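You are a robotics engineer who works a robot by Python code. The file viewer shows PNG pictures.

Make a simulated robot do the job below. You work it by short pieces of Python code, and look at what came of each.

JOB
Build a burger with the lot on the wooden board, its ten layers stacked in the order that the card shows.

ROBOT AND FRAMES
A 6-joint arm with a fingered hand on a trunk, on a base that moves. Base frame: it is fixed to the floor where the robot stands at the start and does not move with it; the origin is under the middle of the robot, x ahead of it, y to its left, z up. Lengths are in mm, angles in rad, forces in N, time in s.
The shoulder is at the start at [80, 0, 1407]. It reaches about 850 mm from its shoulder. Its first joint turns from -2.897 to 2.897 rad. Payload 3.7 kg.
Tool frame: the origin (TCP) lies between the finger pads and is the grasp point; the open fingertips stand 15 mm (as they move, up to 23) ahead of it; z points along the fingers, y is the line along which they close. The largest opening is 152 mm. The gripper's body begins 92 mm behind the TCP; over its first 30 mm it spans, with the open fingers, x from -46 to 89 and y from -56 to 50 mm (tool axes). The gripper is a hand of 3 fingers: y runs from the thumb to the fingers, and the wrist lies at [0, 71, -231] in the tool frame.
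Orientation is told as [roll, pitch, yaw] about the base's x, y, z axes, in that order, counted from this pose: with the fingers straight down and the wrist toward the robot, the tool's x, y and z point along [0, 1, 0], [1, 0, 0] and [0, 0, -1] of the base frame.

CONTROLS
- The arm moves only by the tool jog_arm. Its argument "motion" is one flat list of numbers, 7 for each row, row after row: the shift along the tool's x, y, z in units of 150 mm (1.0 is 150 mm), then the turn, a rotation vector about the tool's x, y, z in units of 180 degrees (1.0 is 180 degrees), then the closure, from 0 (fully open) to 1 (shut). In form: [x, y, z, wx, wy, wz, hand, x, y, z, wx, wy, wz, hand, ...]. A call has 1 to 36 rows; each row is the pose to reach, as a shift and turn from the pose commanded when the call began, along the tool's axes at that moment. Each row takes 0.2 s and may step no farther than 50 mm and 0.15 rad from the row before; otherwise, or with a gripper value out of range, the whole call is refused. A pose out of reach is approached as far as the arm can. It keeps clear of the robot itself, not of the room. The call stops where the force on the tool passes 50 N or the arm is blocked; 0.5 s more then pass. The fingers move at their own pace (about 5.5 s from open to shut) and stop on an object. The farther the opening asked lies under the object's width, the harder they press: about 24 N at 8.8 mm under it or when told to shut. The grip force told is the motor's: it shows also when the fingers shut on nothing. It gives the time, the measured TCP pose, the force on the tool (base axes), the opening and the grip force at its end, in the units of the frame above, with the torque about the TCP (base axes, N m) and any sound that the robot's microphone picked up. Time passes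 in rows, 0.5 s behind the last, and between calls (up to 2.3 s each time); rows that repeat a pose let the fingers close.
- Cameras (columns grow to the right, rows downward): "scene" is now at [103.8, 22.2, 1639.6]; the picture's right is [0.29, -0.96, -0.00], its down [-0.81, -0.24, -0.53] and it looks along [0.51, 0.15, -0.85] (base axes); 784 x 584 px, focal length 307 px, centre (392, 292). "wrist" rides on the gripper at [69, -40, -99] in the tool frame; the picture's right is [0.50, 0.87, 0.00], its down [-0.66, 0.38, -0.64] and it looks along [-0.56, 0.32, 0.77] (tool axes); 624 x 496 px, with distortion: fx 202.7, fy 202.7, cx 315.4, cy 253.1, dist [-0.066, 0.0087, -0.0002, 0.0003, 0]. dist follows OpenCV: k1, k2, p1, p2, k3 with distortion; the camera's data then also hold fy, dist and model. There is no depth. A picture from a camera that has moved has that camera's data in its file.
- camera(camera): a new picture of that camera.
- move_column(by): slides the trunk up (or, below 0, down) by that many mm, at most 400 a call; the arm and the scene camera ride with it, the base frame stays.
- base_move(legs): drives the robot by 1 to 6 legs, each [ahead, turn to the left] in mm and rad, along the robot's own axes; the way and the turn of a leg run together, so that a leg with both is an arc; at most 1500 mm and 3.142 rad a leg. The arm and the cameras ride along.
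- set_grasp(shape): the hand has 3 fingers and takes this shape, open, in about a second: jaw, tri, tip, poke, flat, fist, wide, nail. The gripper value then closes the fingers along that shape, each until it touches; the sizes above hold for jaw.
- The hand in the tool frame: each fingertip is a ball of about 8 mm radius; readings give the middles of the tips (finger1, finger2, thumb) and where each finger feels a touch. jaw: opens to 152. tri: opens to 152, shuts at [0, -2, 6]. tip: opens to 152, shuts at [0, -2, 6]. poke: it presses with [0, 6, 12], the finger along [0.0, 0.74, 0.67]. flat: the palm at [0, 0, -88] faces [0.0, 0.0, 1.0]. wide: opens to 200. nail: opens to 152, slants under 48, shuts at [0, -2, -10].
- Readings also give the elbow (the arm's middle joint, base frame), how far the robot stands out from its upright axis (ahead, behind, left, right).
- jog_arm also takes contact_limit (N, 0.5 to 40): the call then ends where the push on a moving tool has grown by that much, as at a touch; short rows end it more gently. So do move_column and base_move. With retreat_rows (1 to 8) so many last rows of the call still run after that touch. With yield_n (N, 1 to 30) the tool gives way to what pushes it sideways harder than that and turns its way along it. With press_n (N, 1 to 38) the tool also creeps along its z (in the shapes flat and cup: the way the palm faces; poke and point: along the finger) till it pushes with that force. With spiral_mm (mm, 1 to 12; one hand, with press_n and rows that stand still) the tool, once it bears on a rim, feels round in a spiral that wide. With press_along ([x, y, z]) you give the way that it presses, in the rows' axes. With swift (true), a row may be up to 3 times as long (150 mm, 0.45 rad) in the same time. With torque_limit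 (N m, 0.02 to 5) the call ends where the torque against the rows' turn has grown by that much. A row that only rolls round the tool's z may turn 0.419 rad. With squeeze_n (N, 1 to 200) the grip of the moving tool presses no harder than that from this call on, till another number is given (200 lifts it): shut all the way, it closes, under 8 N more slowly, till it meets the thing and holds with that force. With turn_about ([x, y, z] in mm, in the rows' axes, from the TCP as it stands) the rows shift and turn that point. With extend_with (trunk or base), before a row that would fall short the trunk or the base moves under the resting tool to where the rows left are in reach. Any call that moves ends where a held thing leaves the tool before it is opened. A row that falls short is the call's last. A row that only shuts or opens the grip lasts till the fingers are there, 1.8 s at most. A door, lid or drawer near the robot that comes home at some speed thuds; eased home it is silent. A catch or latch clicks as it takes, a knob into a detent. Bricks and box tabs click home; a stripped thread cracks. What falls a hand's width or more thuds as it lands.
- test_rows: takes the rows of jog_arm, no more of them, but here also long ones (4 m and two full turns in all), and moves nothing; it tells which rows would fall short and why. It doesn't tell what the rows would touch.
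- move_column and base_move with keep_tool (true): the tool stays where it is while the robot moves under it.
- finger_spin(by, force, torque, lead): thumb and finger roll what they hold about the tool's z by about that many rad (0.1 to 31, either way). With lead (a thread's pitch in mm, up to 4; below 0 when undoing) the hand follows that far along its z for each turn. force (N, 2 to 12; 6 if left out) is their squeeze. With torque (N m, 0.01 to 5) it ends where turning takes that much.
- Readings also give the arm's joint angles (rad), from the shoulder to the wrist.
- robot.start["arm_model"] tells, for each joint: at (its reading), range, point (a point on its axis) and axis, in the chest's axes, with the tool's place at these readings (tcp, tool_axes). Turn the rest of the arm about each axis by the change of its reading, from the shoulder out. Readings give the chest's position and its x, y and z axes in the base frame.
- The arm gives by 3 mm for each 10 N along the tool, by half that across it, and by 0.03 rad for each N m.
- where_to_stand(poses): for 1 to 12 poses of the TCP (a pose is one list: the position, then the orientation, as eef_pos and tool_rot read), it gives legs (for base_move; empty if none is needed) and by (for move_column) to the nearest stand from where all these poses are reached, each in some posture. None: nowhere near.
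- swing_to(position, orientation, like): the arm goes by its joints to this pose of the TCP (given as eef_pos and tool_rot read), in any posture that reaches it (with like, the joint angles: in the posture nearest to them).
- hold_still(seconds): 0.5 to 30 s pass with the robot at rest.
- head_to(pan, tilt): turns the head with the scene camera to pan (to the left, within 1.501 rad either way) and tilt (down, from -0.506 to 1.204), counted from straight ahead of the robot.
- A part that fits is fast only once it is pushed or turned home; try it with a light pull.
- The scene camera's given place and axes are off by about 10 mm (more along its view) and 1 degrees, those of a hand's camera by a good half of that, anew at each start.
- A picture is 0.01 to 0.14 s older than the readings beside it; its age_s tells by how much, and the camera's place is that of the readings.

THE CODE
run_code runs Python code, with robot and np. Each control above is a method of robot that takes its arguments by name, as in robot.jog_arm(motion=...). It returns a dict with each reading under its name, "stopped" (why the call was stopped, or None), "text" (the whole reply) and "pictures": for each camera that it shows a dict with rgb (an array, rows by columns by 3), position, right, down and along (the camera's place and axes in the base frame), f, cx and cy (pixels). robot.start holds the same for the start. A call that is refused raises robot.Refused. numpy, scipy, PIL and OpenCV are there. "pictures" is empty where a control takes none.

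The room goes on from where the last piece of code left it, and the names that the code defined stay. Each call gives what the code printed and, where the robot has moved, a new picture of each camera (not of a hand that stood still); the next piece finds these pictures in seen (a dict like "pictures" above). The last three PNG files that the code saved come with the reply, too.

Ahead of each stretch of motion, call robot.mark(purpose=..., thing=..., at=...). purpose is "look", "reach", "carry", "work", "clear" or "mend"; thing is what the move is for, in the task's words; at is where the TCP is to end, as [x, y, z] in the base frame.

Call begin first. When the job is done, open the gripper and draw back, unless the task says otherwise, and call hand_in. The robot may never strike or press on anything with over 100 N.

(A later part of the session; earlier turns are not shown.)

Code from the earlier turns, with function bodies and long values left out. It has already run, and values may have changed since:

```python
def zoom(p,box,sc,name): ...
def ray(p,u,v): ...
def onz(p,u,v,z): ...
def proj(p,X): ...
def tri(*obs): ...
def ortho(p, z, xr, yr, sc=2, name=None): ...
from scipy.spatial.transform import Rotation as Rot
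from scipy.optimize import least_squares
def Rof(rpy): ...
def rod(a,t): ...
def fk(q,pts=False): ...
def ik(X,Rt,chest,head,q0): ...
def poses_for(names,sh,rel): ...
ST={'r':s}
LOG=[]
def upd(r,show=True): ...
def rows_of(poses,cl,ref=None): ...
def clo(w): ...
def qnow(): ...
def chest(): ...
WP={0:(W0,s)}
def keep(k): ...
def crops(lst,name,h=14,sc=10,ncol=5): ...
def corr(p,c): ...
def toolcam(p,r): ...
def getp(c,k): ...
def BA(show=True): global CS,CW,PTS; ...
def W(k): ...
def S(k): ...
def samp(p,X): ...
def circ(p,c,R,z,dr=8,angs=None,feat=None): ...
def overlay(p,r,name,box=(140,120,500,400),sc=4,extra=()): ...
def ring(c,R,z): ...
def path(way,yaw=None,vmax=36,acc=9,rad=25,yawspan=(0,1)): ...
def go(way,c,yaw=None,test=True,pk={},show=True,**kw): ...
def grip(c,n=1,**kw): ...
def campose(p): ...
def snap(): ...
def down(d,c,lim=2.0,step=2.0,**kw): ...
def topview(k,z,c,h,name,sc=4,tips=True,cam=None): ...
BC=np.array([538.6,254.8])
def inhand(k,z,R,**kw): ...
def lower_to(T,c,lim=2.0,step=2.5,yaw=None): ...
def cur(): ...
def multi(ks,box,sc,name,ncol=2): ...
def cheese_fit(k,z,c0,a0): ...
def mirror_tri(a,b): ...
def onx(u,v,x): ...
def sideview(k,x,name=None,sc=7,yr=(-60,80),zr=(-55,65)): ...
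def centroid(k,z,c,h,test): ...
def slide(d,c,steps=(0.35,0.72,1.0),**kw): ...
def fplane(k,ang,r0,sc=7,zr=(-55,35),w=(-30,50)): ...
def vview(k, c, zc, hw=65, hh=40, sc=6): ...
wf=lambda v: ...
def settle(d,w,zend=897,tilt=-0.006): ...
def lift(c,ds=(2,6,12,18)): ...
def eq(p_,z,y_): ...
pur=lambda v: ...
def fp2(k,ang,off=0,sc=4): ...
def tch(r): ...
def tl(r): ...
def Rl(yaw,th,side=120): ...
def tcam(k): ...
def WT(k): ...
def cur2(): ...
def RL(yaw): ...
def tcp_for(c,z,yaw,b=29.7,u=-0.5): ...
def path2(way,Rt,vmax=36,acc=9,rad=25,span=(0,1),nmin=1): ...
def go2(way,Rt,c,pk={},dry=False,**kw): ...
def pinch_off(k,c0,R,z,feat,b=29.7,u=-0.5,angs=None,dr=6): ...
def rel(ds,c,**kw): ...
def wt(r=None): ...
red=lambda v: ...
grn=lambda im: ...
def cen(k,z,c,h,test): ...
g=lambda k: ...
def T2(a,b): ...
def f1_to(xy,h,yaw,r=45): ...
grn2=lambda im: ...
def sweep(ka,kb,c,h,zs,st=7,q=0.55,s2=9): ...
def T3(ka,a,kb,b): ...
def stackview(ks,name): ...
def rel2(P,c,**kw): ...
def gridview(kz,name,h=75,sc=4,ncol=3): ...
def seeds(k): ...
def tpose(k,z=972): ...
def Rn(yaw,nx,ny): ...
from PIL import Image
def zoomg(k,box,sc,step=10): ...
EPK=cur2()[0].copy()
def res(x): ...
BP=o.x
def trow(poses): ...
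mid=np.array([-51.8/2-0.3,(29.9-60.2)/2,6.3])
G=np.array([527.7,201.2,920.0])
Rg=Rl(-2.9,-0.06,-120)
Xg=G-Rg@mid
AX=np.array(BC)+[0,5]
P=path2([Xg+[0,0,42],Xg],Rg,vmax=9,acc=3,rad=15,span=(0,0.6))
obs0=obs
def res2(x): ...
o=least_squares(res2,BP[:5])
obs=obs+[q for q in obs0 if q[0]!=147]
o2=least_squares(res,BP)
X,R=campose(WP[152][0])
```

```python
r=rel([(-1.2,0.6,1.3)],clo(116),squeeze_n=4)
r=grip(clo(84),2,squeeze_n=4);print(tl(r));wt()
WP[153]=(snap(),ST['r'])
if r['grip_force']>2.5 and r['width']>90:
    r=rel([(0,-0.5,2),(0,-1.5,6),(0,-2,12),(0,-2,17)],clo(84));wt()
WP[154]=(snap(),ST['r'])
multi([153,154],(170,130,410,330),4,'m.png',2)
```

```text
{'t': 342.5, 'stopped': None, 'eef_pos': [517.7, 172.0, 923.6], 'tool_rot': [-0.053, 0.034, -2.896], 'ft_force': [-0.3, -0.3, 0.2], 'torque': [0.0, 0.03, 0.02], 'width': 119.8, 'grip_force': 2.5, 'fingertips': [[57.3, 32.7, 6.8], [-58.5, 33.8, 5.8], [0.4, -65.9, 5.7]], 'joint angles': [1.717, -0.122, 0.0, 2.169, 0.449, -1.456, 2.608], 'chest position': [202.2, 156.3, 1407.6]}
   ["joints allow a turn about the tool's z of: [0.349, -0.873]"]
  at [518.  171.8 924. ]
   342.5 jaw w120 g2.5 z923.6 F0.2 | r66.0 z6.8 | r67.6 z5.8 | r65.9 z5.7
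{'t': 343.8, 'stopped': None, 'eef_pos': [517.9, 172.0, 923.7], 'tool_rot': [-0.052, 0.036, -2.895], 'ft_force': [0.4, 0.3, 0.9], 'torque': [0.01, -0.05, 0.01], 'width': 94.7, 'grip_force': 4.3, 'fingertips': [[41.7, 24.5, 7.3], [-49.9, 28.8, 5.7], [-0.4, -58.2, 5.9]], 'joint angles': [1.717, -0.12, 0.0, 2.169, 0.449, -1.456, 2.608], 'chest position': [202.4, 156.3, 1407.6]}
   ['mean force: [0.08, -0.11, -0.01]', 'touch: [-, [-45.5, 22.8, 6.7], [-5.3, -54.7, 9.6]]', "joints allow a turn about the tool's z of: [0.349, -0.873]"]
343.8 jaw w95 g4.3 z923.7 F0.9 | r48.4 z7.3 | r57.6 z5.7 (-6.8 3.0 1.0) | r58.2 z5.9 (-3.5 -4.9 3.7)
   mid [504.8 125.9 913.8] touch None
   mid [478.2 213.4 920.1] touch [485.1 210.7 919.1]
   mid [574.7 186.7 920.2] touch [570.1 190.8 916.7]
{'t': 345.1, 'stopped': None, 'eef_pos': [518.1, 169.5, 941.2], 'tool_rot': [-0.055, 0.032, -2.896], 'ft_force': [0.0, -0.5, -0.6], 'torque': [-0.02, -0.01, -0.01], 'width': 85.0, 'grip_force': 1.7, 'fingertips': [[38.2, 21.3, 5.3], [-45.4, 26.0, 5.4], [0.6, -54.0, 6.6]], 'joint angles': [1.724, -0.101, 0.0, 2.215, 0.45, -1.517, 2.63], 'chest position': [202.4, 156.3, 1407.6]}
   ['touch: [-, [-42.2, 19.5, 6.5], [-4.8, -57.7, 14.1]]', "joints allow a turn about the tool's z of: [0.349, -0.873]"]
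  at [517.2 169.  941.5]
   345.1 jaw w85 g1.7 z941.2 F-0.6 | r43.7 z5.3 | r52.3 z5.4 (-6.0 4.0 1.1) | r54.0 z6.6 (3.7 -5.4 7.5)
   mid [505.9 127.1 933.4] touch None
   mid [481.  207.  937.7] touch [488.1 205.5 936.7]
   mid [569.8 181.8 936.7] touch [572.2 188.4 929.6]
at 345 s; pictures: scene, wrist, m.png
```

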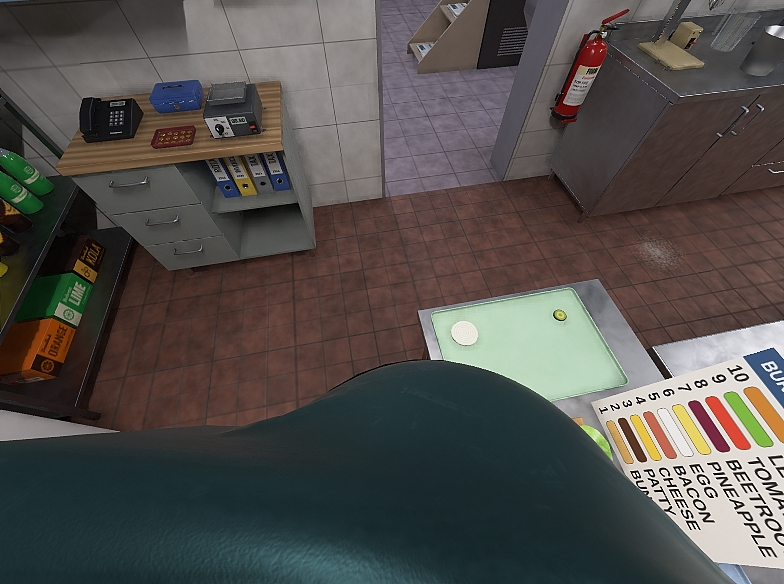

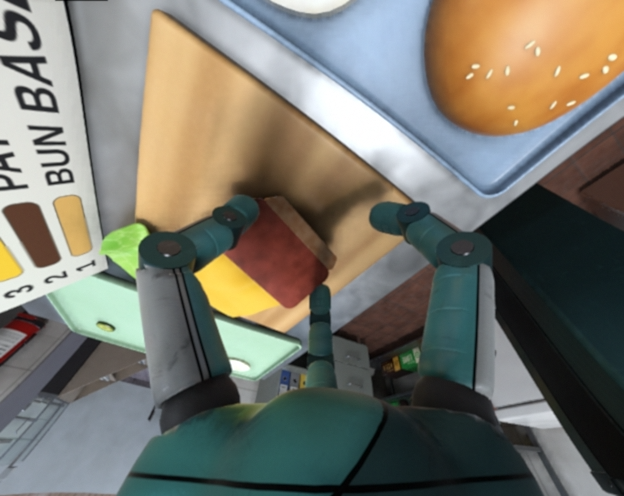

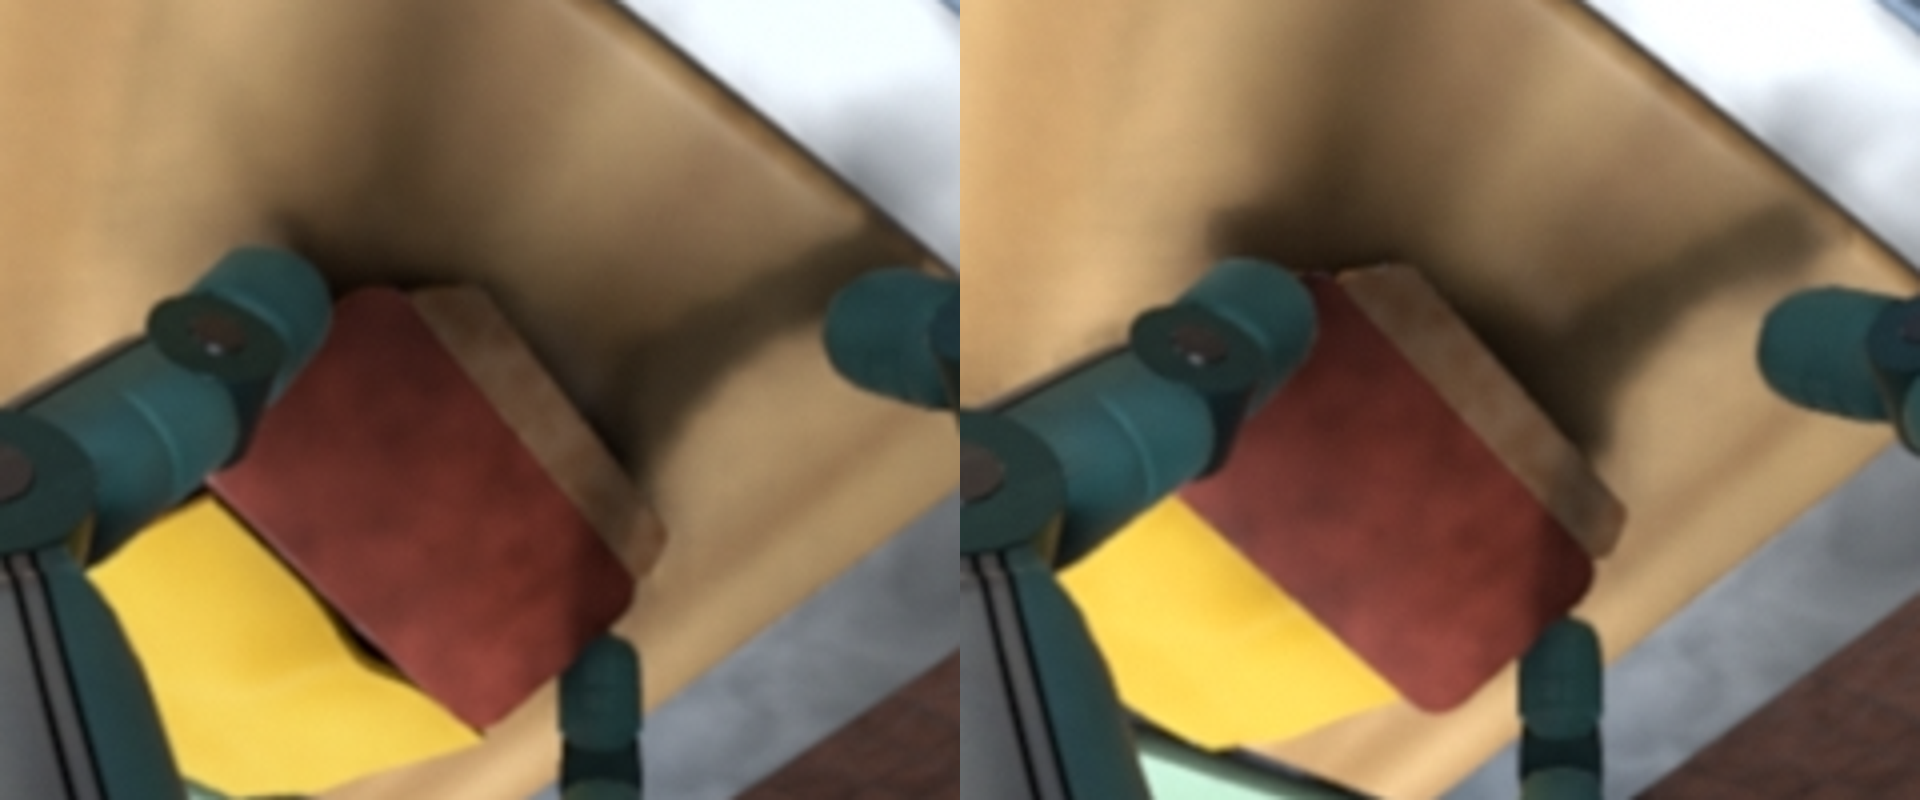

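```python
X,R=cur2();mid=np.array([-45.4/2-2,(26-54)/2,6.])
M0=X+R@mid;print(M0)
Mt=np.r_[AX+[-0.8,-3],945.5]
robot.mark(purpose='mend',thing='bacon',at=(Mt-Rl(-2.9,0.5,-120)@mid).tolist())
ths=[-0.03,0.04,0.13,0.23,0.33,0.41,0.47,0.5,0.5,0.5,0.5]
ss=[0,0.02,0.06,0.13,0.24,0.39,0.56,0.73,0.87,0.96,1]
zs=[939,942,945.5,948.5,950.5,951.5,951.5,950.5,949,947,945.5]
P=[]
for th,s,z in zip(ths,ss,zs):
    Rp=Rl(-2.9,th,-120);M=M0+(Mt-M0)*s;M[2]=z;P.append((M-Rp@mid,Rp))
r=rel2(P,clo(80),squeeze_n=3);wt()
WP[155]=(snap(),ST['r'])
multi([154,155],(170,130,410,330),4,'m.png',2)
gridview([(151,931),(155,940)],'g.png',h=90,sc=4,ncol=2)
```

```text
[524.82714923 196.63118459 937.32035947]
{'t': 347.8, 'stopped': None, 'eef_pos': [531.5, 237.0, 964.6], 'tool_rot': [0.44, -0.245, -2.953], 'ft_force': [0.2, -0.1, -0.4], 'torque': [-0.04, 0.0, -0.01], 'width': 86.2, 'grip_force': 3.3, 'fingertips': [[39.9, 23.1, 6.3], [-45.4, 26.0, 5.4], [0.6, -54.0, 6.6]], 'joint angles': [0.99, 0.058, 0.0, 2.101, -0.403, -1.696, 2.932], 'chest position': [202.3, 156.3, 1407.6]}
   ['touch: [-, [-41.6, 20.5, 6.7], [-4.9, -58.0, 14.0]]', "joints allow a turn about the tool's z of: [0.0, -0.873]"]
  at [532.2 236.1 964.7]
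   347.8 jaw w86 g3.3 z964.6 F-0.4 | r46.1 z6.3 | r52.3 z5.4 (-6.0 2.9 1.3) | r54.0 z6.6 (4.0 -5.5 7.4)
   mid [520.2 194.3 981.2] touch None
   mid [494.4 268.4 947.5] touch [500.5 265.5 946.6]
   mid [582.9 242.4 946. ] touch [584.2 244.5 936.3]
at 348 s; pictures: scene, wrist, m.png, g.png
```

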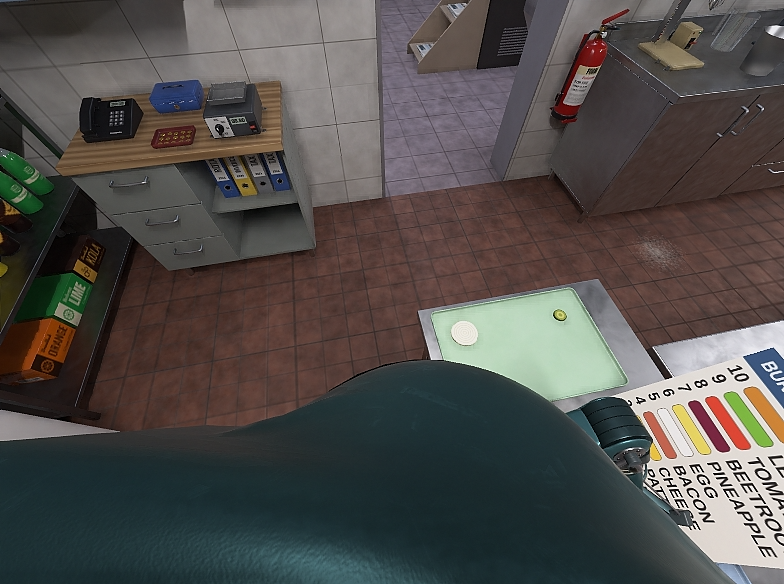

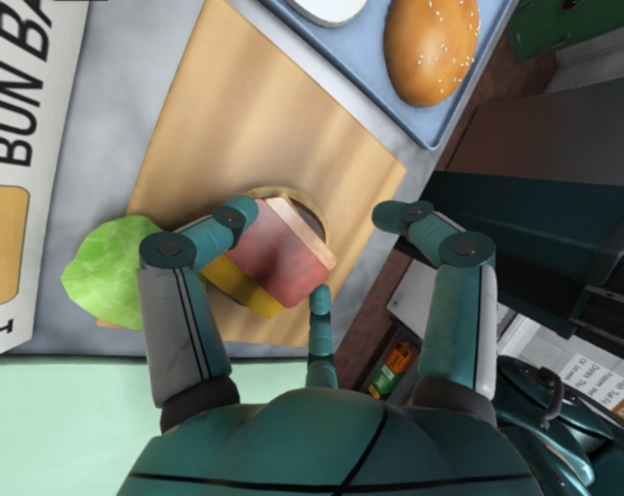

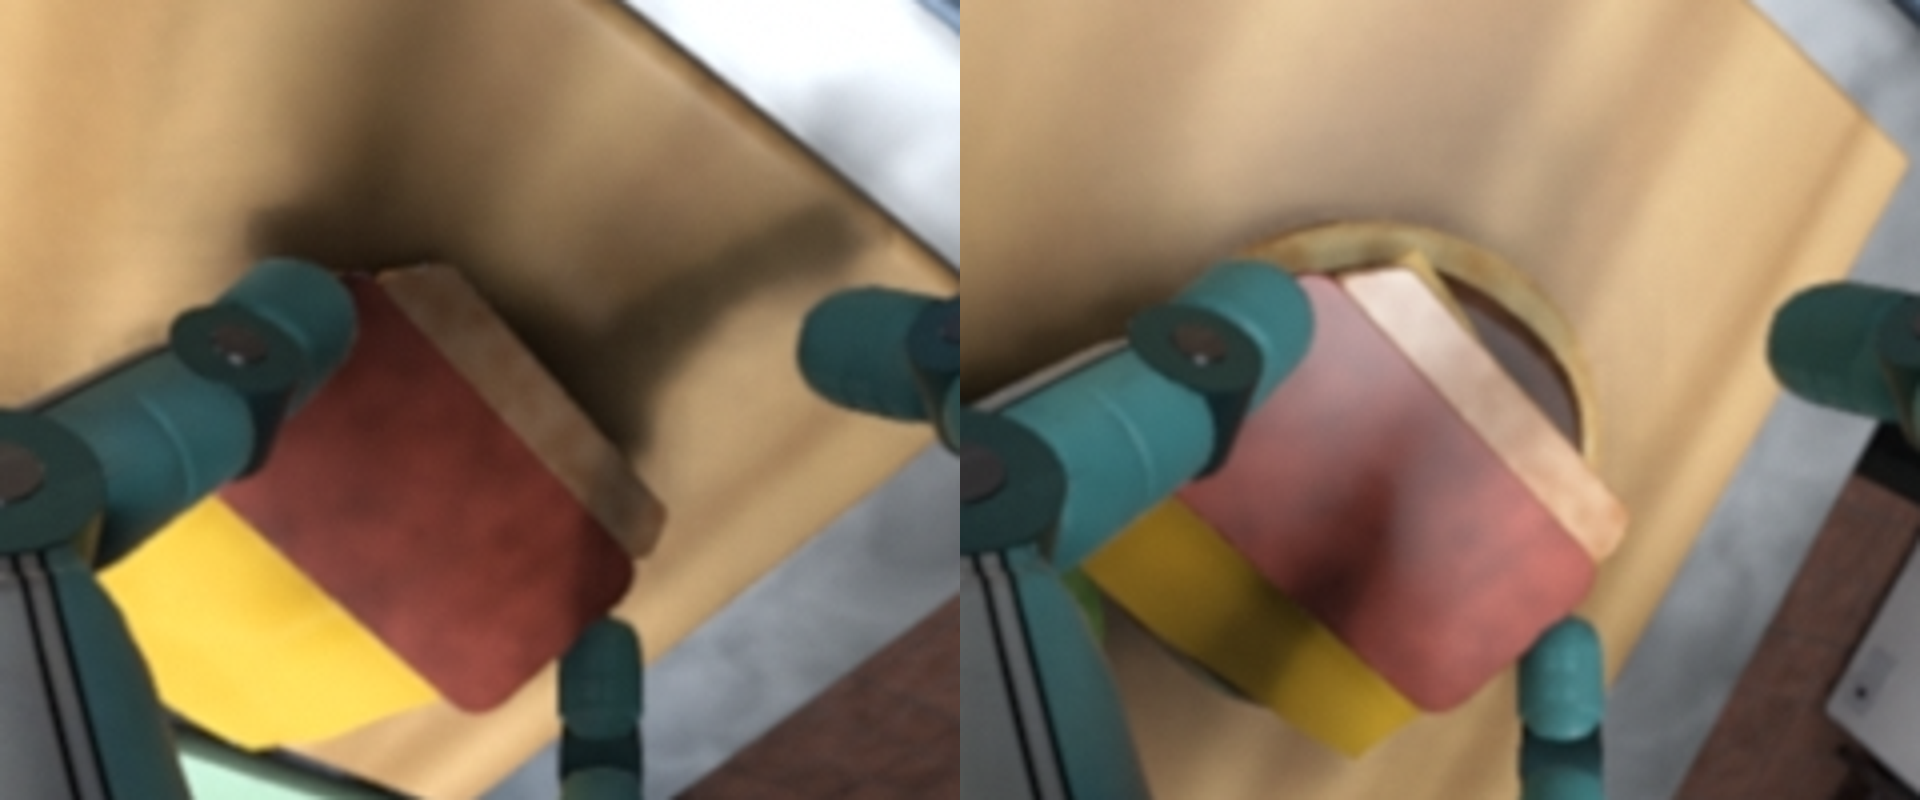

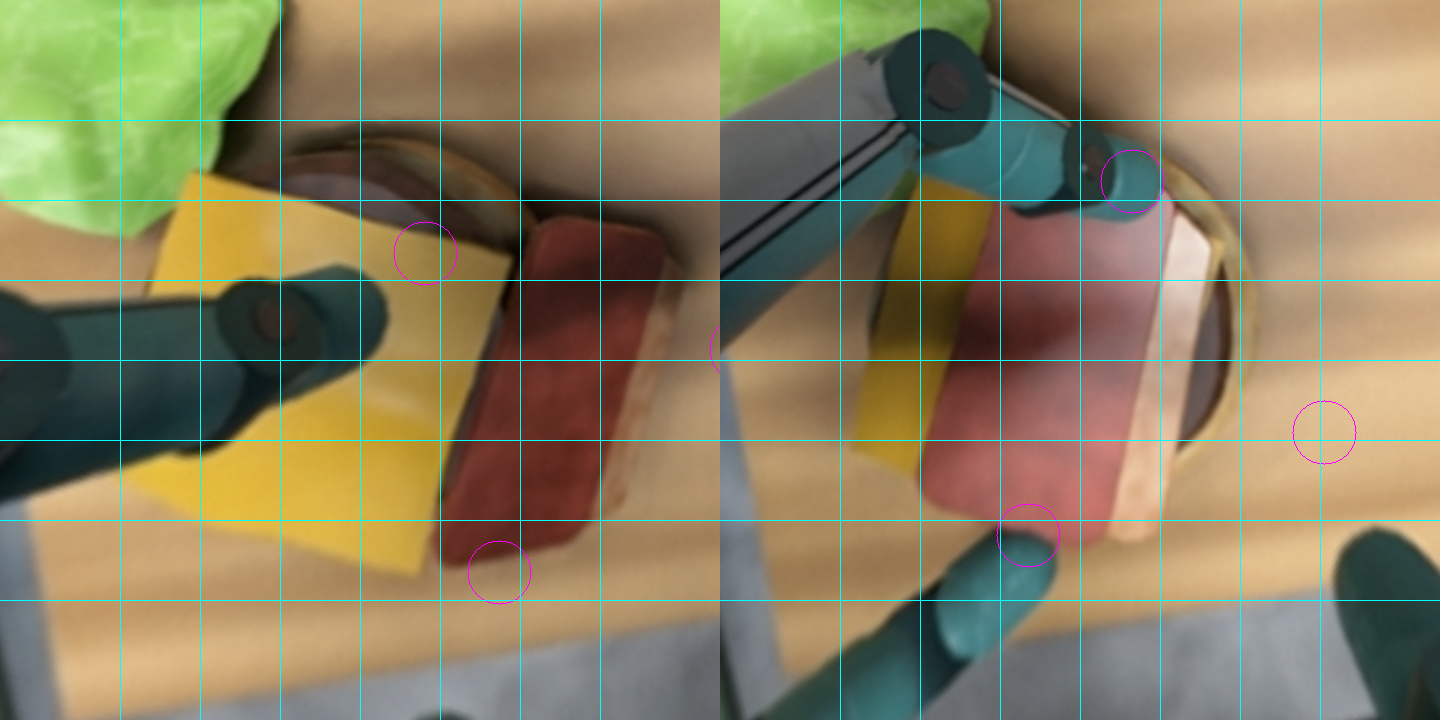

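```python
r=rel([(0.3,2,0),(0.6,4.2,-1),(0.6,4.2,-2.5),(0.6,4.2,-3.5)],clo(80),contact_limit=1.2);wt()
X,R=cur2()
robot.mark(purpose='mend',thing='egg',at=EPK.tolist())
P=[(X,R),(X,R),(X+[0,0,0.5],R)]+path2([X+[0,0,18],X+[8,-12,32]],Rl(-2.8,0.25,-120),vmax=9,acc=3,span=(0.2,1))
r=grip(clo(102),1)
r=rel2(P[3:],clo(102))
WP[156]=(snap(),ST['r'])
multi([155,156],(170,130,410,330),4,'m.png',2)
gridview([(155,940),(156,936)],'g.png',h=90,sc=4,ncol=2)
```

```text
{'t': 349.1, 'stopped': "stopped in row 4: the force on the tool changed by as much as was asked; the commanded pose now lies on the row's line, as far along as the tool got", 'eef_pos': [533.4, 241.3, 961.0], 'tool_rot': [0.44, -0.245, -2.953], 'ft_force': [-0.2, 0.4, 0.2], 'torque': [0.02, -0.03, 0.02], 'width': 86.3, 'grip_force': 3.1, 'fingertips': [[39.9, 23.1, 6.3], [-45.4, 26.0, 5.4], [0.6, -54.0, 6.6]], 'joint angles': [0.976, 0.061, 0.0, 2.087, -0.408, -1.691, 2.948], 'chest position': [202.3, 156.4, 1407.6]}
   ['touch: [-, [-41.6, 19.8, 7.1], [-5.3, -57.8, 14.5]]', "joints allow a turn about the tool's z of: [0.0, -0.873]", "stopped in row 4: the force on the tool changed by as much as was asked; the commanded pose now lies on the row's line, as far along as the tool got"]
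  at [533.8 240.3 961.6]
   349.1 jaw w86 g3.1 z961.0 F0.2 | r46.1 z6.3 | r52.3 z5.4 (-6.4 3.5 1.7) | r54.0 z6.6 (3.8 -5.9 7.9)
   mid [521.8 198.5 978.1] touch None
   mid [496.  272.5 944.4] touch [502.7 269.6 943. ]
   mid [584.6 246.6 942.9] touch [585.5 248.7 932.6]
{'t': 350.3, 'stopped': None, 'eef_pos': [533.4, 241.1, 961.1], 'tool_rot': [0.44, -0.245, -2.953], 'ft_force': [-0.3, 0.0, 0.3], 'torque': [-0.01, -0.04, -0.01], 'width': 101.1, 'grip_force': 0.0, 'fingertips': [[50.1, 28.1, 6.3], [-51.5, 28.9, 6.4], [-0.1, -64.6, 6.3]], 'joint angles': [0.976, 0.061, 0.0, 2.087, -0.408, -1.691, 2.948], 'chest position': [202.2, 156.3, 1407.6]}
   ['mean force: [-0.16, 0.25, 0.49]', 'touch: [-, -, [-3.8, -64.4, 13.0]]', "joints allow a turn about the tool's z of: [0.0, -0.873]"]
{'t': 352.3, 'stopped': None, 'eef_pos': [540.7, 228.6, 994.4], 'tool_rot': [0.223, -0.123, -2.814], 'ft_force': [-0.9, -0.3, 0.3], 'torque': [0.03, -0.02, 0.02], 'width': 101.4, 'grip_force': 0.0, 'fingertips': [[50.8, 28.7, 5.8], [-50.9, 30.3, 6.0], [-0.6, -58.9, 6.3]], 'joint angles': [1.213, 0.056, 0.0, 2.292, -0.049, -1.74, 2.812], 'chest position': [202.4, 156.3, 1407.6]}
   ["joints allow a turn about the tool's z of: [0.175, -0.698]"]
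  at [540.9 227.5 994.7]
   352.3 jaw w101 g0.0 z994.4 F0.3 | r58.3 z5.8 | r59.2 z6.0 | r58.9 z6.3
at 352 s; pictures: scene, wrist, m.png, g.png
```

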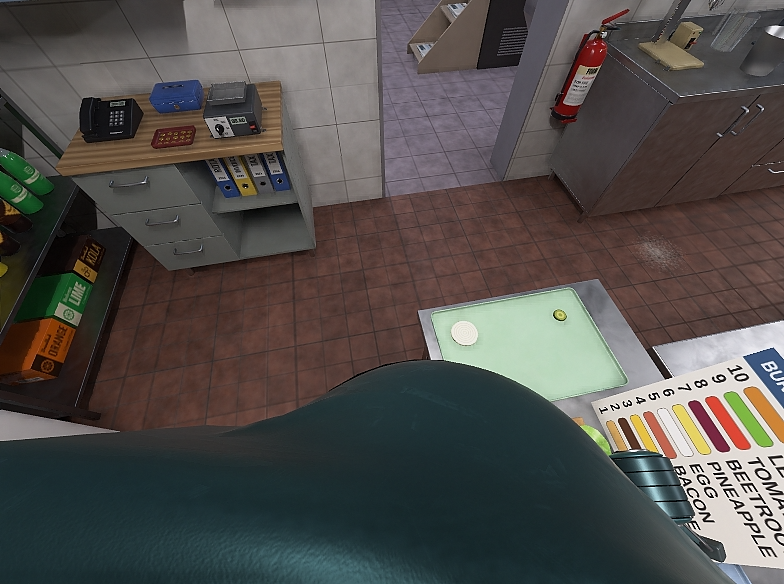

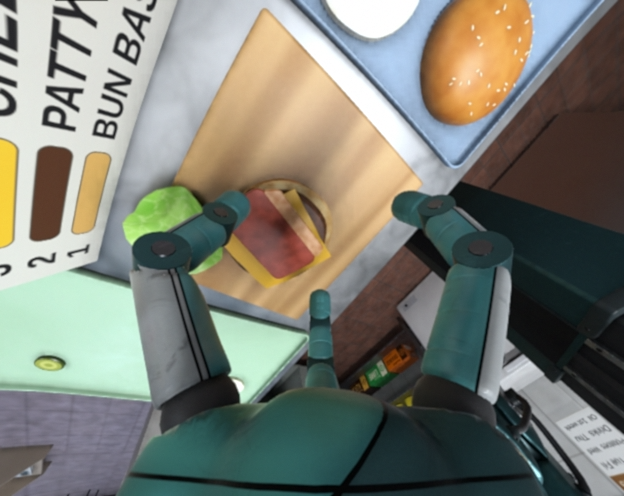

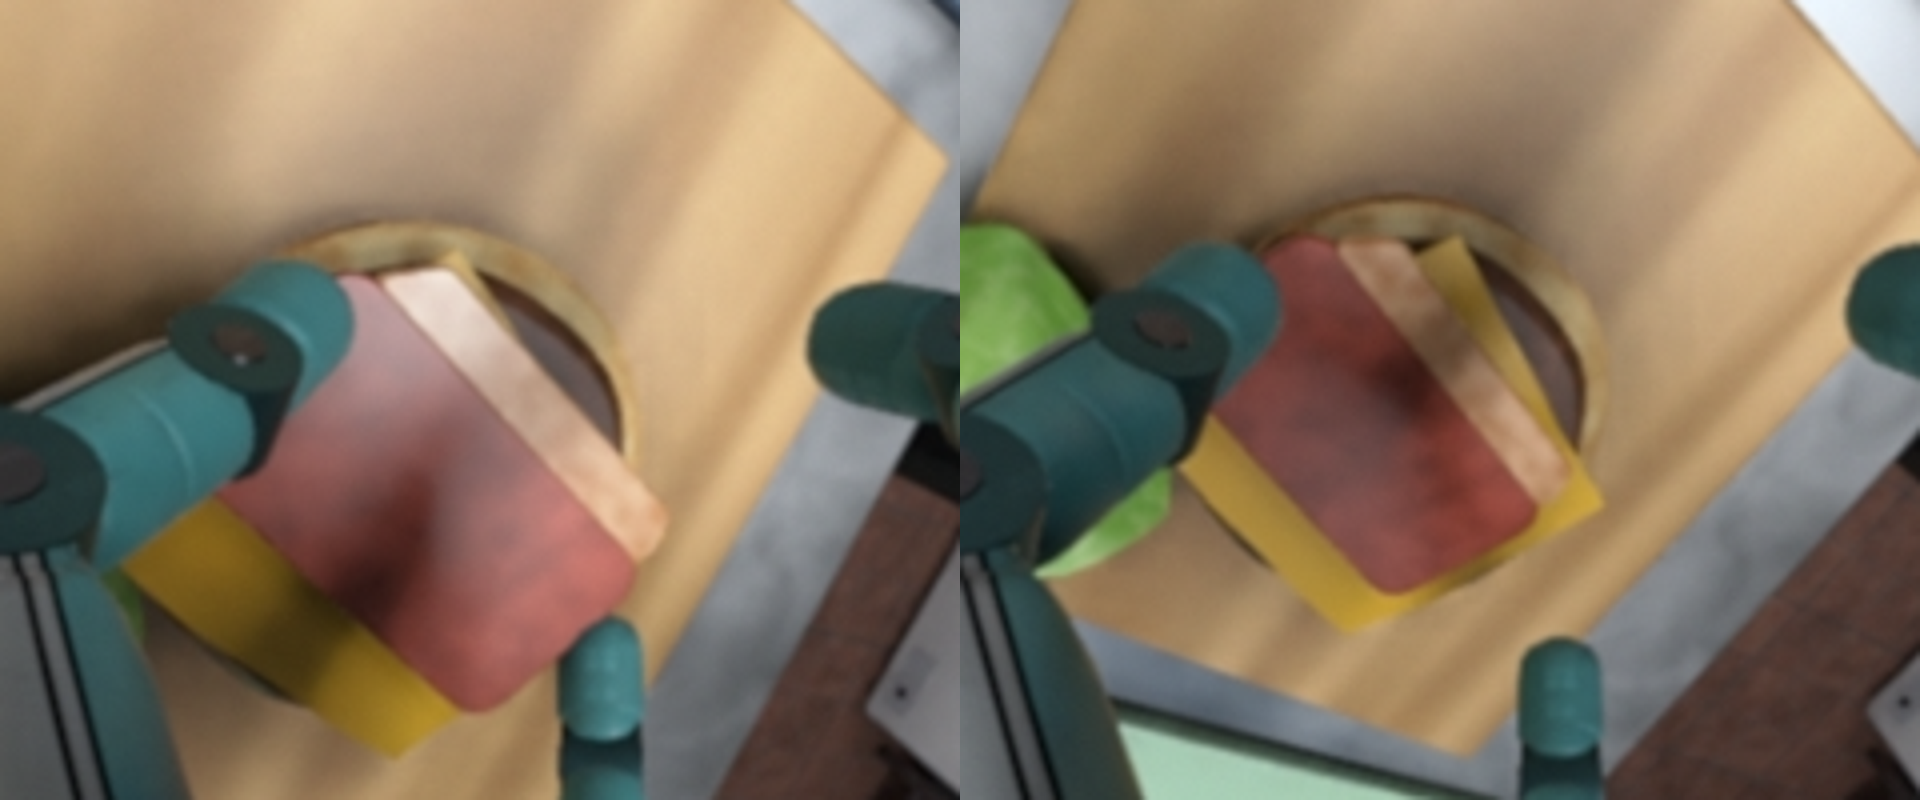

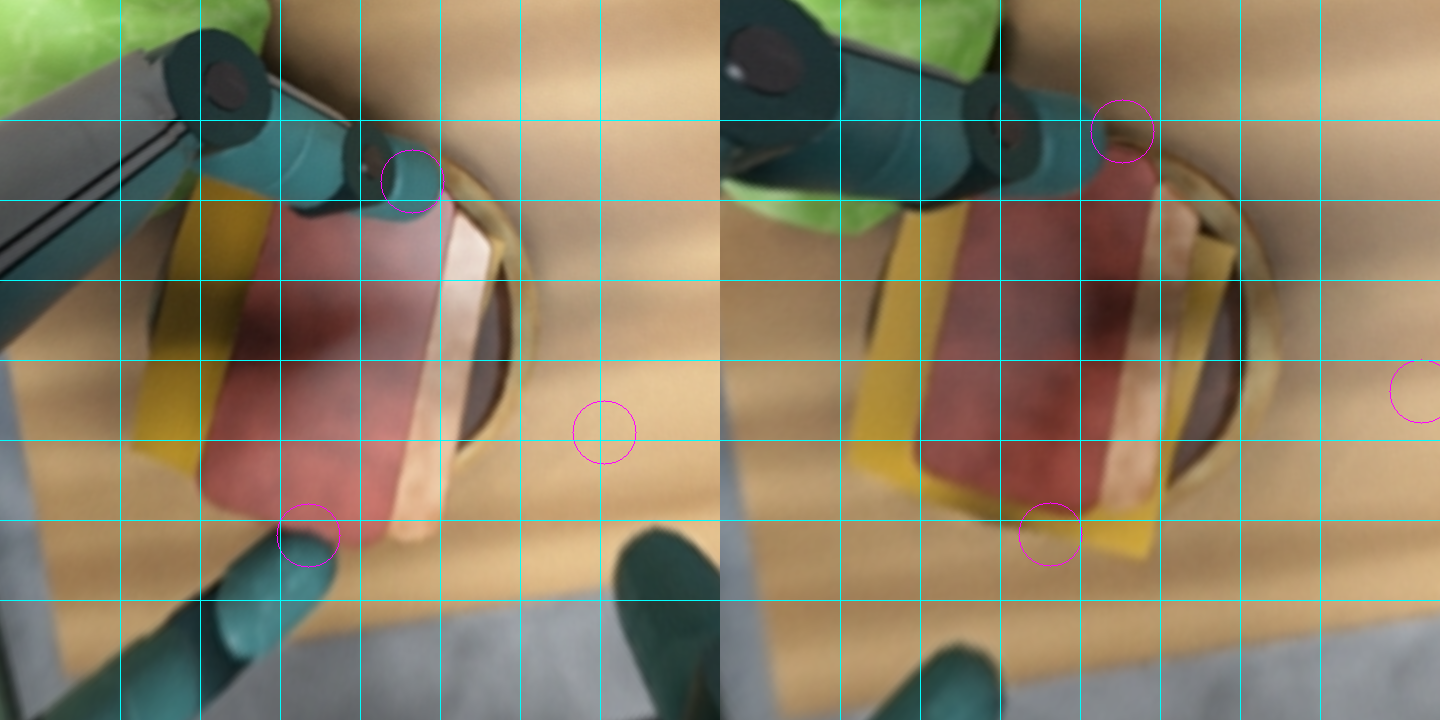

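```python
robot.mark(purpose='mend',thing='egg',at=[637,57.5,900.5])
r=go2([[600,120,985],[637,57,950],[637,57,912]],Rof([0,0,-2.7]),clo(102),pk=dict(vmax=32,acc=8,span=(0,0.8)))
WP[157]=(snap(),ST['r'])
print(circ(WT(157),EPK[:2],43,891,dr=7))
topview(157,891,EPK[:2],75,'g.png',5,cam=WT(157));print(campose(WP[157][0])[0])
```

```text
{'t': 355.0, 'stopped': None, 'eef_pos': [637.5, 59.0, 910.7], 'tool_rot': [-0.004, -0.002, -2.7], 'ft_force': [-1.1, -0.2, 1.0], 'torque': [0.02, 0.02, 0.01], 'width': 101.4, 'grip_force': 0.1, 'fingertips': [[50.8, 28.7, 5.8], [-50.9, 30.3, 6.0], [-0.6, -58.9, 6.3]], 'joint angles': [1.852, 0.344, 0.0, 1.536, 0.562, -1.459, 2.231], 'chest position': [202.5, 156.0, 1407.6]}
   ["joints allow a turn about the tool's z of: [0.698, -1.047]"]
  at [637.4  58.  912. ]
(array([636.2,  58.5,  47.3]), 0.32)
[637.35650966  57.4118035  912.83867582]
at 355 s; pictures: scene, wrist, g.png
```

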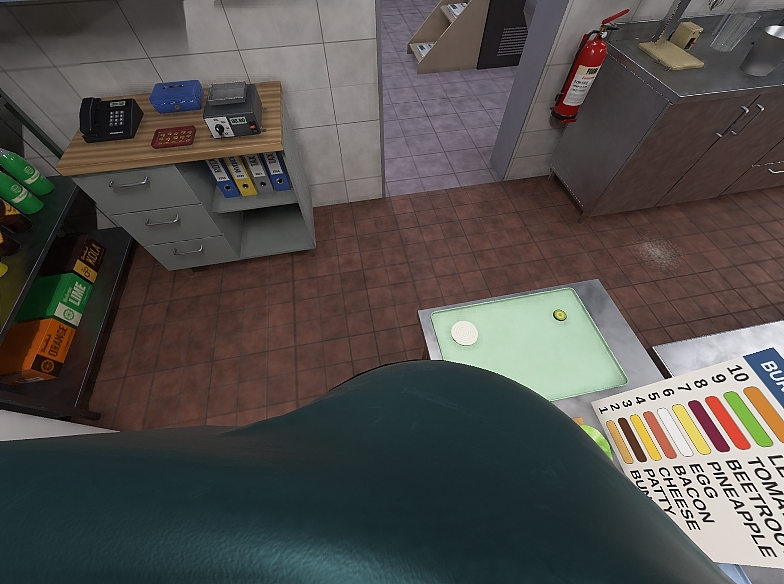

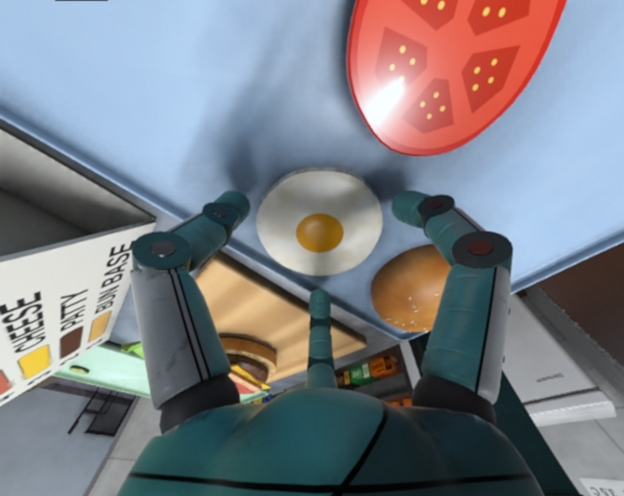

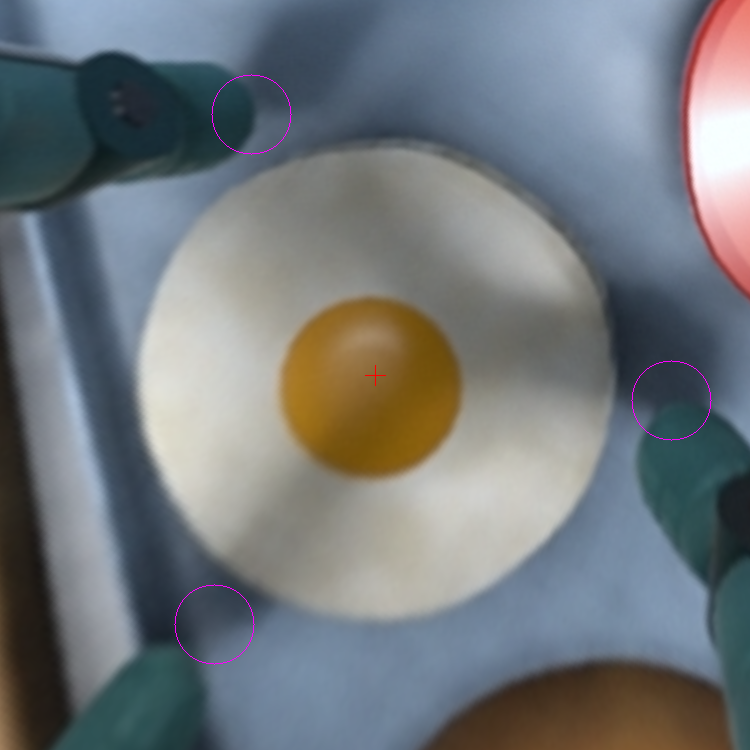

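```python
r=rel([(-0.3,0.3,-3.5),(-0.5,0.5,-7),(-0.5,0.5,-9.5),(-0.5,0.5,-11.3)],clo(98),contact_limit=2)
r=grip(clo(58),1,squeeze_n=4);print(tl(r))
if r['grip_force']>2.5 and r['width']>78:
    r=rel([(0,0,2),(0,0,7),(0,0,15),(0,0,22)],clo(58))
WP[158]=(snap(),ST['r'])
multi([147,158],(200,130,440,330),4,'m.png',2)
```

```text
{'t': 356.2, 'stopped': None, 'eef_pos': [636.4, 58.8, 900.1], 'tool_rot': [-0.004, -0.002, -2.7], 'ft_force': [0.0, -0.4, 0.7], 'torque': [0.01, 0.0, 0.01], 'width': 97.8, 'grip_force': 0.0, 'fingertips': [[50.5, 28.5, 6.5], [-50.5, 29.5, 5.2], [0.5, -57.9, 6.1]], 'joint angles': [1.854, 0.335, 0.0, 1.503, 0.565, -1.424, 2.208], 'chest position': [202.4, 156.2, 1407.6]}
   ["joints allow a turn about the tool's z of: [0.698, -1.222]"]
  at [635.8  58.  900.8]
   356.2 jaw w98 g0.0 z900.1 F0.7 | r58.0 z6.5 | r58.5 z5.2 | r57.9 z6.1
{'t': 357.0, 'stopped': None, 'eef_pos': [636.4, 58.9, 900.5], 'tool_rot': [-0.002, -0.002, -2.7], 'ft_force': [-0.5, 0.3, 0.2], 'torque': [-0.01, 0.03, 0.04], 'width': 85.8, 'grip_force': 3.6, 'fingertips': [[44.6, 25.8, 6.6], [-43.5, 24.6, 5.9], [-0.4, -51.4, 6.1]], 'joint angles': [1.854, 0.335, 0.0, 1.503, 0.565, -1.424, 2.208], 'chest position': [202.2, 156.3, 1407.6]}
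   ['mean force: [-0.14, 0.19, 0.52]', 'touch: [[38.1, 22.7, 9.8], [-37.7, 22.0, 9.7], [-0.9, -45.0, 8.6]]', "joints allow a turn about the tool's z of: [0.698, -1.222]"]
357.0 jaw w86 g3.6 z900.5 F0.2 | r51.5 z6.6 (-7.2 0.6 3.2) | r50.0 z5.9 (-6.3 -0.6 3.8) | r51.4 z6.1 (-6.4 -0.5 2.5)
{'t': 358.2, 'stopped': 'stopped in row 4: the held thing left the tool; the commanded pose is now the measured one', 'eef_pos': [636.6, 59.1, 922.6], 'tool_rot': [-0.002, -0.002, -2.7], 'ft_force': [-0.3, 0.0, 0.4], 'torque': [0.0, -0.01, -0.01], 'width': 66.3, 'grip_force': 0.0, 'fingertips': [[34.9, 19.9, 5.7], [-34.9, 19.9, 6.0], [0.0, -41.8, 6.5]], 'joint angles': [1.852, 0.347, 0.0, 1.567, 0.56, -1.489, 2.25], 'chest position': [202.3, 156.3, 1407.6]}
   ["joints allow a turn about the tool's z of: [0.698, -1.047]", 'stopped in row 4: the held thing left the tool; the commanded pose is now the measured one']
  at [636.8  58.3 922.3]
   358.2 jaw w66 g0.0 z922.6 F0.4 | r40.2 z5.7 | r40.2 z6.0 | r41.8 z6.5
at 358 s; pictures: scene, wrist, m.png
```

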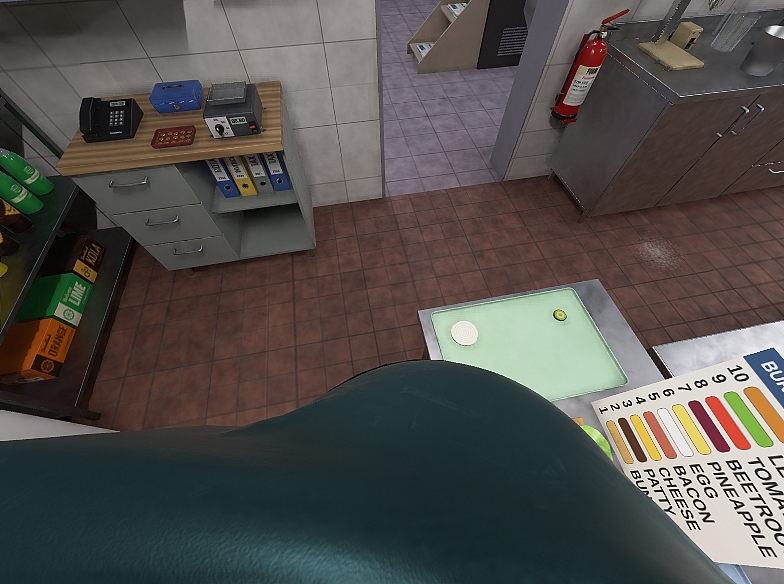

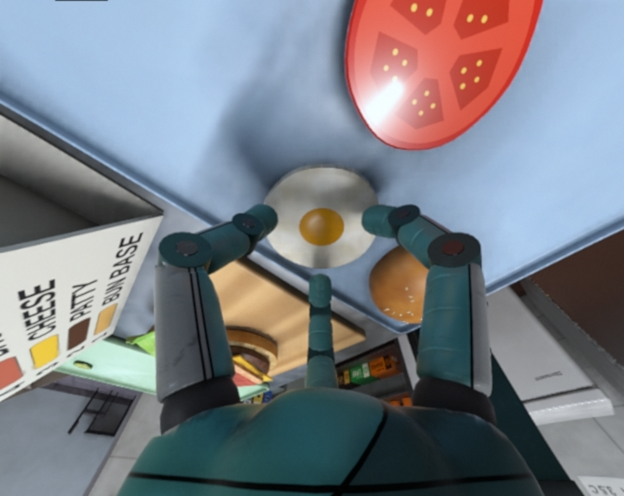

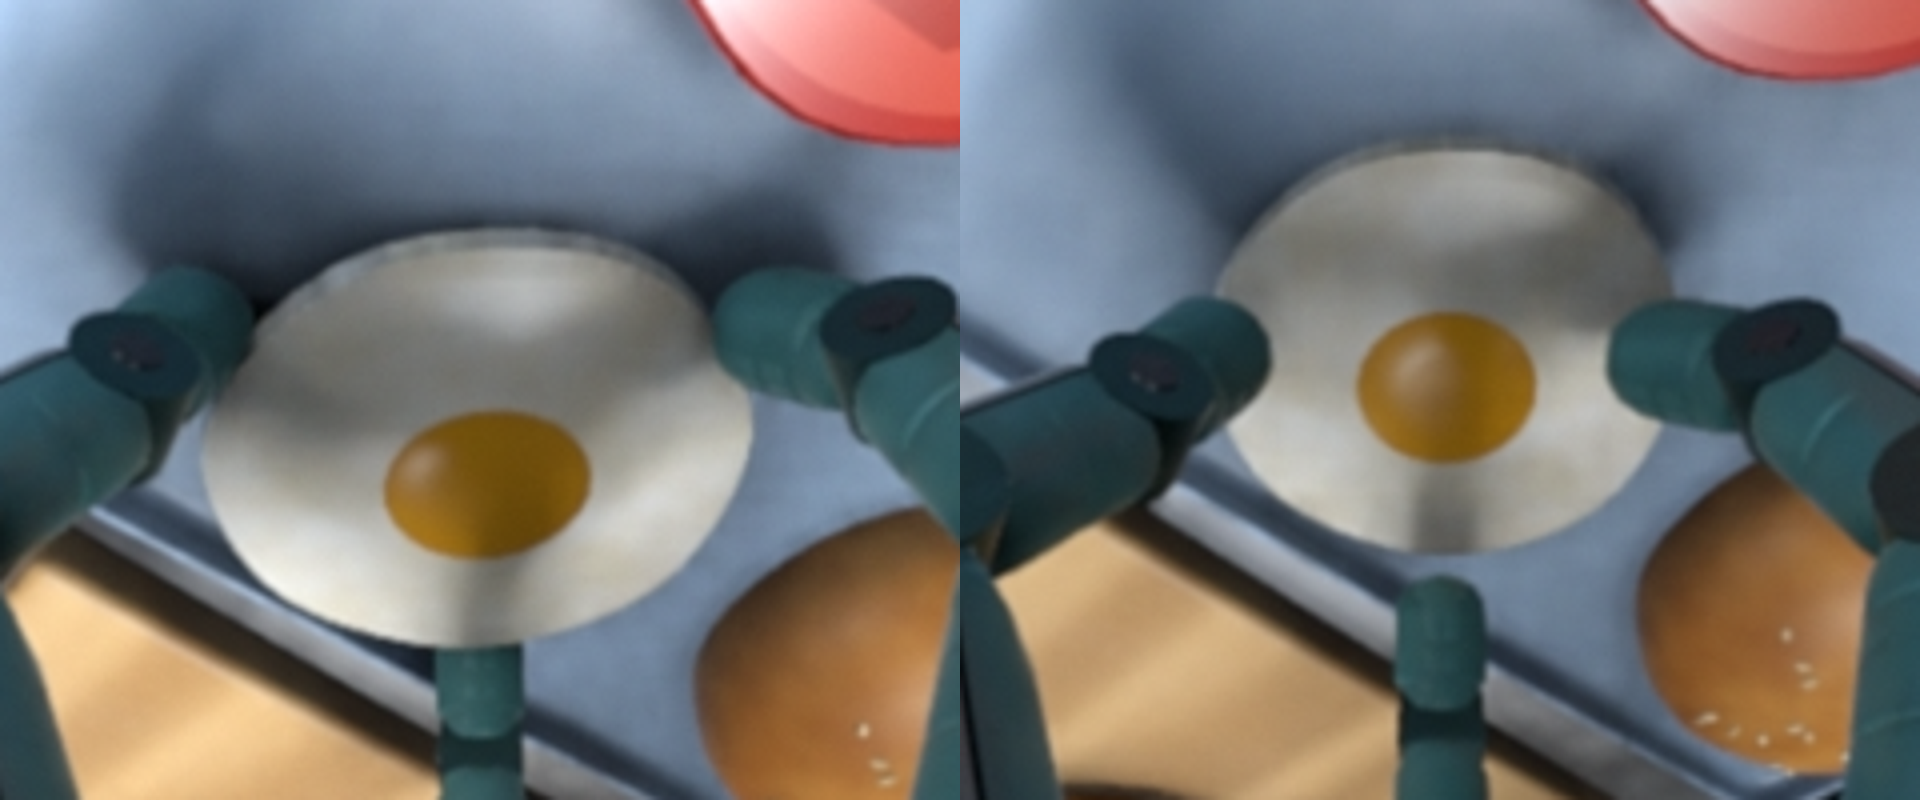

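```python
t0=WP[57][1]['t'];t1=WP[60][1]['t']
for r_ in LOG:
    if t0<=r_['t']<=t1+1: print(tl(r_), np.round(r_['tool_rot'],3), r_.get('stopped'))
print()
t0=WP[61][1]['t'];t1=WP[64][1]['t']
for r_ in LOG:
    if t0<=r_['t']<=t1+1: print(tl(r_), np.round(r_['tool_rot'],3), r_.get('stopped'))
print(circ(WT(158),EPK[:2],46,891,dr=7))
```

```text
131.1 nail w104 g0.0 z911.3 F-0.3 | r62.4 z6.5 | r61.7 z7.1 | r60.7 z5.6 [-3.000e-03  1.000e-03 -2.882e+00] None
132.8 nail w105 g0.0 z899.6 F0.2 | r59.9 z5.6 | r60.1 z5.8 (3.3 4.7 10.0) | r59.4 z6.1 [ 2.000e-03 -8.000e-03 -2.882e+00] stopped in row 6: the force on the tool changed by as much as was asked; the commanded pose now lies on the row's line, as far along as the tool got
134.6 nail w86 g4.3 z899.3 F2.7 | r50.5 z5.7 (-3.5 -0.5 4.4) | r50.8 z5.8 (-2.6 1.9 4.4) | r52.5 z6.0 (-8.3 1.0 1.0) [ 0.004 -0.01  -2.882] None
135.8 nail w84 g4.1 z918.1 F-0.8 | r49.7 z6.1 (-6.4 0.8 1.1) | r50.6 z5.7 (-6.1 -1.7 1.7) | r51.4 z5.6 (-7.5 1.3 1.8) [-1.000e-03  1.000e-03 -2.882e+00] None
140.1 nail w83 g3.5 z961.4 F-0.9 | r48.5 z6.0 (-6.9 0.7 1.3) | r49.5 z5.3 (-6.2 -0.9 1.9) | r50.1 z6.1 (-6.7 2.3 1.9) [-0.003 -0.004 -2.149] None
141.7 nail w83 g4.0 z952.3 F0.8 | r48.5 z6.0 (-6.1 0.2 1.1) | r49.5 z5.3 (-6.5 -0.9 1.5) | r50.1 z6.1 (-5.5 1.4 1.7) [-1.000e-03  5.000e-03 -2.149e+00] stopped in row 5: the force on the tool changed by as much as was asked; the commanded pose now lies on the row's line, as far along as the tool got
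142.8 nail w98 g0.0 z952.0 F0.4 | r57.8 z6.2 | r57.1 z6.4 | r58.2 z6.3 [-1.000e-03  5.000e-03 -2.149e+00] None

146.9 nail w98 g0.0 z916.1 F0.5 | r57.8 z6.2 | r57.1 z6.4 | r58.2 z6.3 [ 4.000e-03 -1.000e-03 -2.699e+00] None
148.0 nail w91 g0.1 z901.6 F0.2 | r54.1 z5.7 | r52.7 z5.5 | r54.0 z6.2 [ 4.000e-03 -1.000e-03 -2.699e+00] None
149.2 nail w73 g3.8 z901.6 F-0.4 | r45.6 z6.0 (-7.3 2.2 0.9) | r46.9 z6.0 (-5.7 -1.3 0.7) | r45.4 z6.5 (-7.1 -2.6 0.1) [ 4.000e-03 -1.000e-03 -2.699e+00] None
153.7 nail w74 g3.9 z974.5 F0.2 | r45.6 z6.0 (-7.7 0.6 2.2) | r46.0 z6.0 (-4.8 -0.6 0.7) | r45.4 z6.5 (-6.3 -2.4 0.8) [ 2.000e-03  0.000e+00 -2.157e+00] None
155.6 nail w73 g4.0 z964.6 F0.7 | r45.6 z6.0 (-6.7 1.2 1.4) | r46.0 z6.0 (-5.2 -0.8 1.8) | r44.3 z5.7 (-6.6 -2.1 0.9) [ 0.     0.    -2.157] stopped in row 7: the force on the tool changed by as much as was asked; the commanded pose now lies on the row's line, as far along as the tool got
156.9 nail w96 g0.1 z964.2 F-0.3 | r56.2 z6.0 | r55.7 z5.9 | r55.5 z5.7 [ 2.000e-03  0.000e+00 -2.157e+00] None
(array([634.7,  57.6,  47.1]), 0.46)
at 358 s; pictures: none, as the robot has not moved
```

```python
r=rel([(-0.4,0,-1),(-0.8,-0.2,-3),(-1.2,-0.3,-5),(-1.2,-0.3,-7),(-1.2,-0.3,-9),(-1.2,-0.3,-11),(-1.2,-0.3,-13),(-1.2,-0.3,-16),(-1.2,-0.3,-19),(-1.2,-0.3,-21.3),(-1.2,-0.3,-22.5),(-1.2,-0.3,-23.5)],clo(99),contact_limit=3,squeeze_n=4)
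r=grip(clo(58),2,squeeze_n=4,press_n=3);print(tl(r))
WP[159]=(snap(),ST['r'])
```

```text
{'t': 361.5, 'stopped': "stopped in row 12: the force on the tool changed by as much as was asked; the commanded pose now lies on the row's line, as far along as the tool got", 'eef_pos': [635.8, 58.6, 899.3], 'tool_rot': [-0.002, -0.004, -2.7], 'ft_force': [0.6, 0.3, 0.3], 'torque': [-0.01, 0.0, 0.02], 'width': 98.3, 'grip_force': 0.0, 'fingertips': [[50.0, 28.3, 6.2], [-50.1, 28.6, 6.2], [-0.5, -58.2, 6.1]], 'joint angles': [1.852, 0.333, 0.0, 1.501, 0.564, -1.422, 2.208], 'chest position': [202.3, 156.3, 1407.6]}
   ['touch: [[52.8, 28.3, 16.0], -, -]', "joints allow a turn about the tool's z of: [0.698, -1.222]", "stopped in row 12: the force on the tool changed by as much as was asked; the commanded pose now lies on the row's line, as far along as the tool got"]
  at [635.5  57.4 899.4]
   361.5 jaw w98 g0.0 z899.3 F0.3 | r57.5 z6.2 (2.4 -1.4 9.8) | r57.7 z6.2 | r58.2 z6.1
{'t': 363.3, 'stopped': None, 'eef_pos': [635.4, 58.2, 899.0], 'tool_rot': [-0.004, -0.004, -2.7], 'ft_force': [-1.2, 0.1, 3.3], 'torque': [-0.04, 0.11, -0.02], 'width': 84.1, 'grip_force': 4.3, 'fingertips': [[44.2, 26.0, 5.8], [-44.1, 25.0, 6.7], [-0.3, -50.3, 6.2]], 'joint angles': [1.854, 0.335, 0.0, 1.499, 0.564, -1.422, 2.208], 'chest position': [202.3, 156.4, 1407.6]}
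   ['mean force: [-0.3, 0.03, 3.48]', 'touch: [[41.3, 24.2, 10.5], [-40.6, 23.3, 10.8], [-1.2, -42.9, 6.6]]', "joints allow a turn about the tool's z of: [0.698, -1.222]"]
363.3 jaw w84 g4.3 z899.0 F3.3 | r51.3 z5.8 (-3.4 -0.1 4.7) | r50.7 z6.7 (-3.9 -0.3 4.1) | r50.3 z6.2 (-7.4 -0.9 0.4)
at 363 s; pictures: scene, wrist
```

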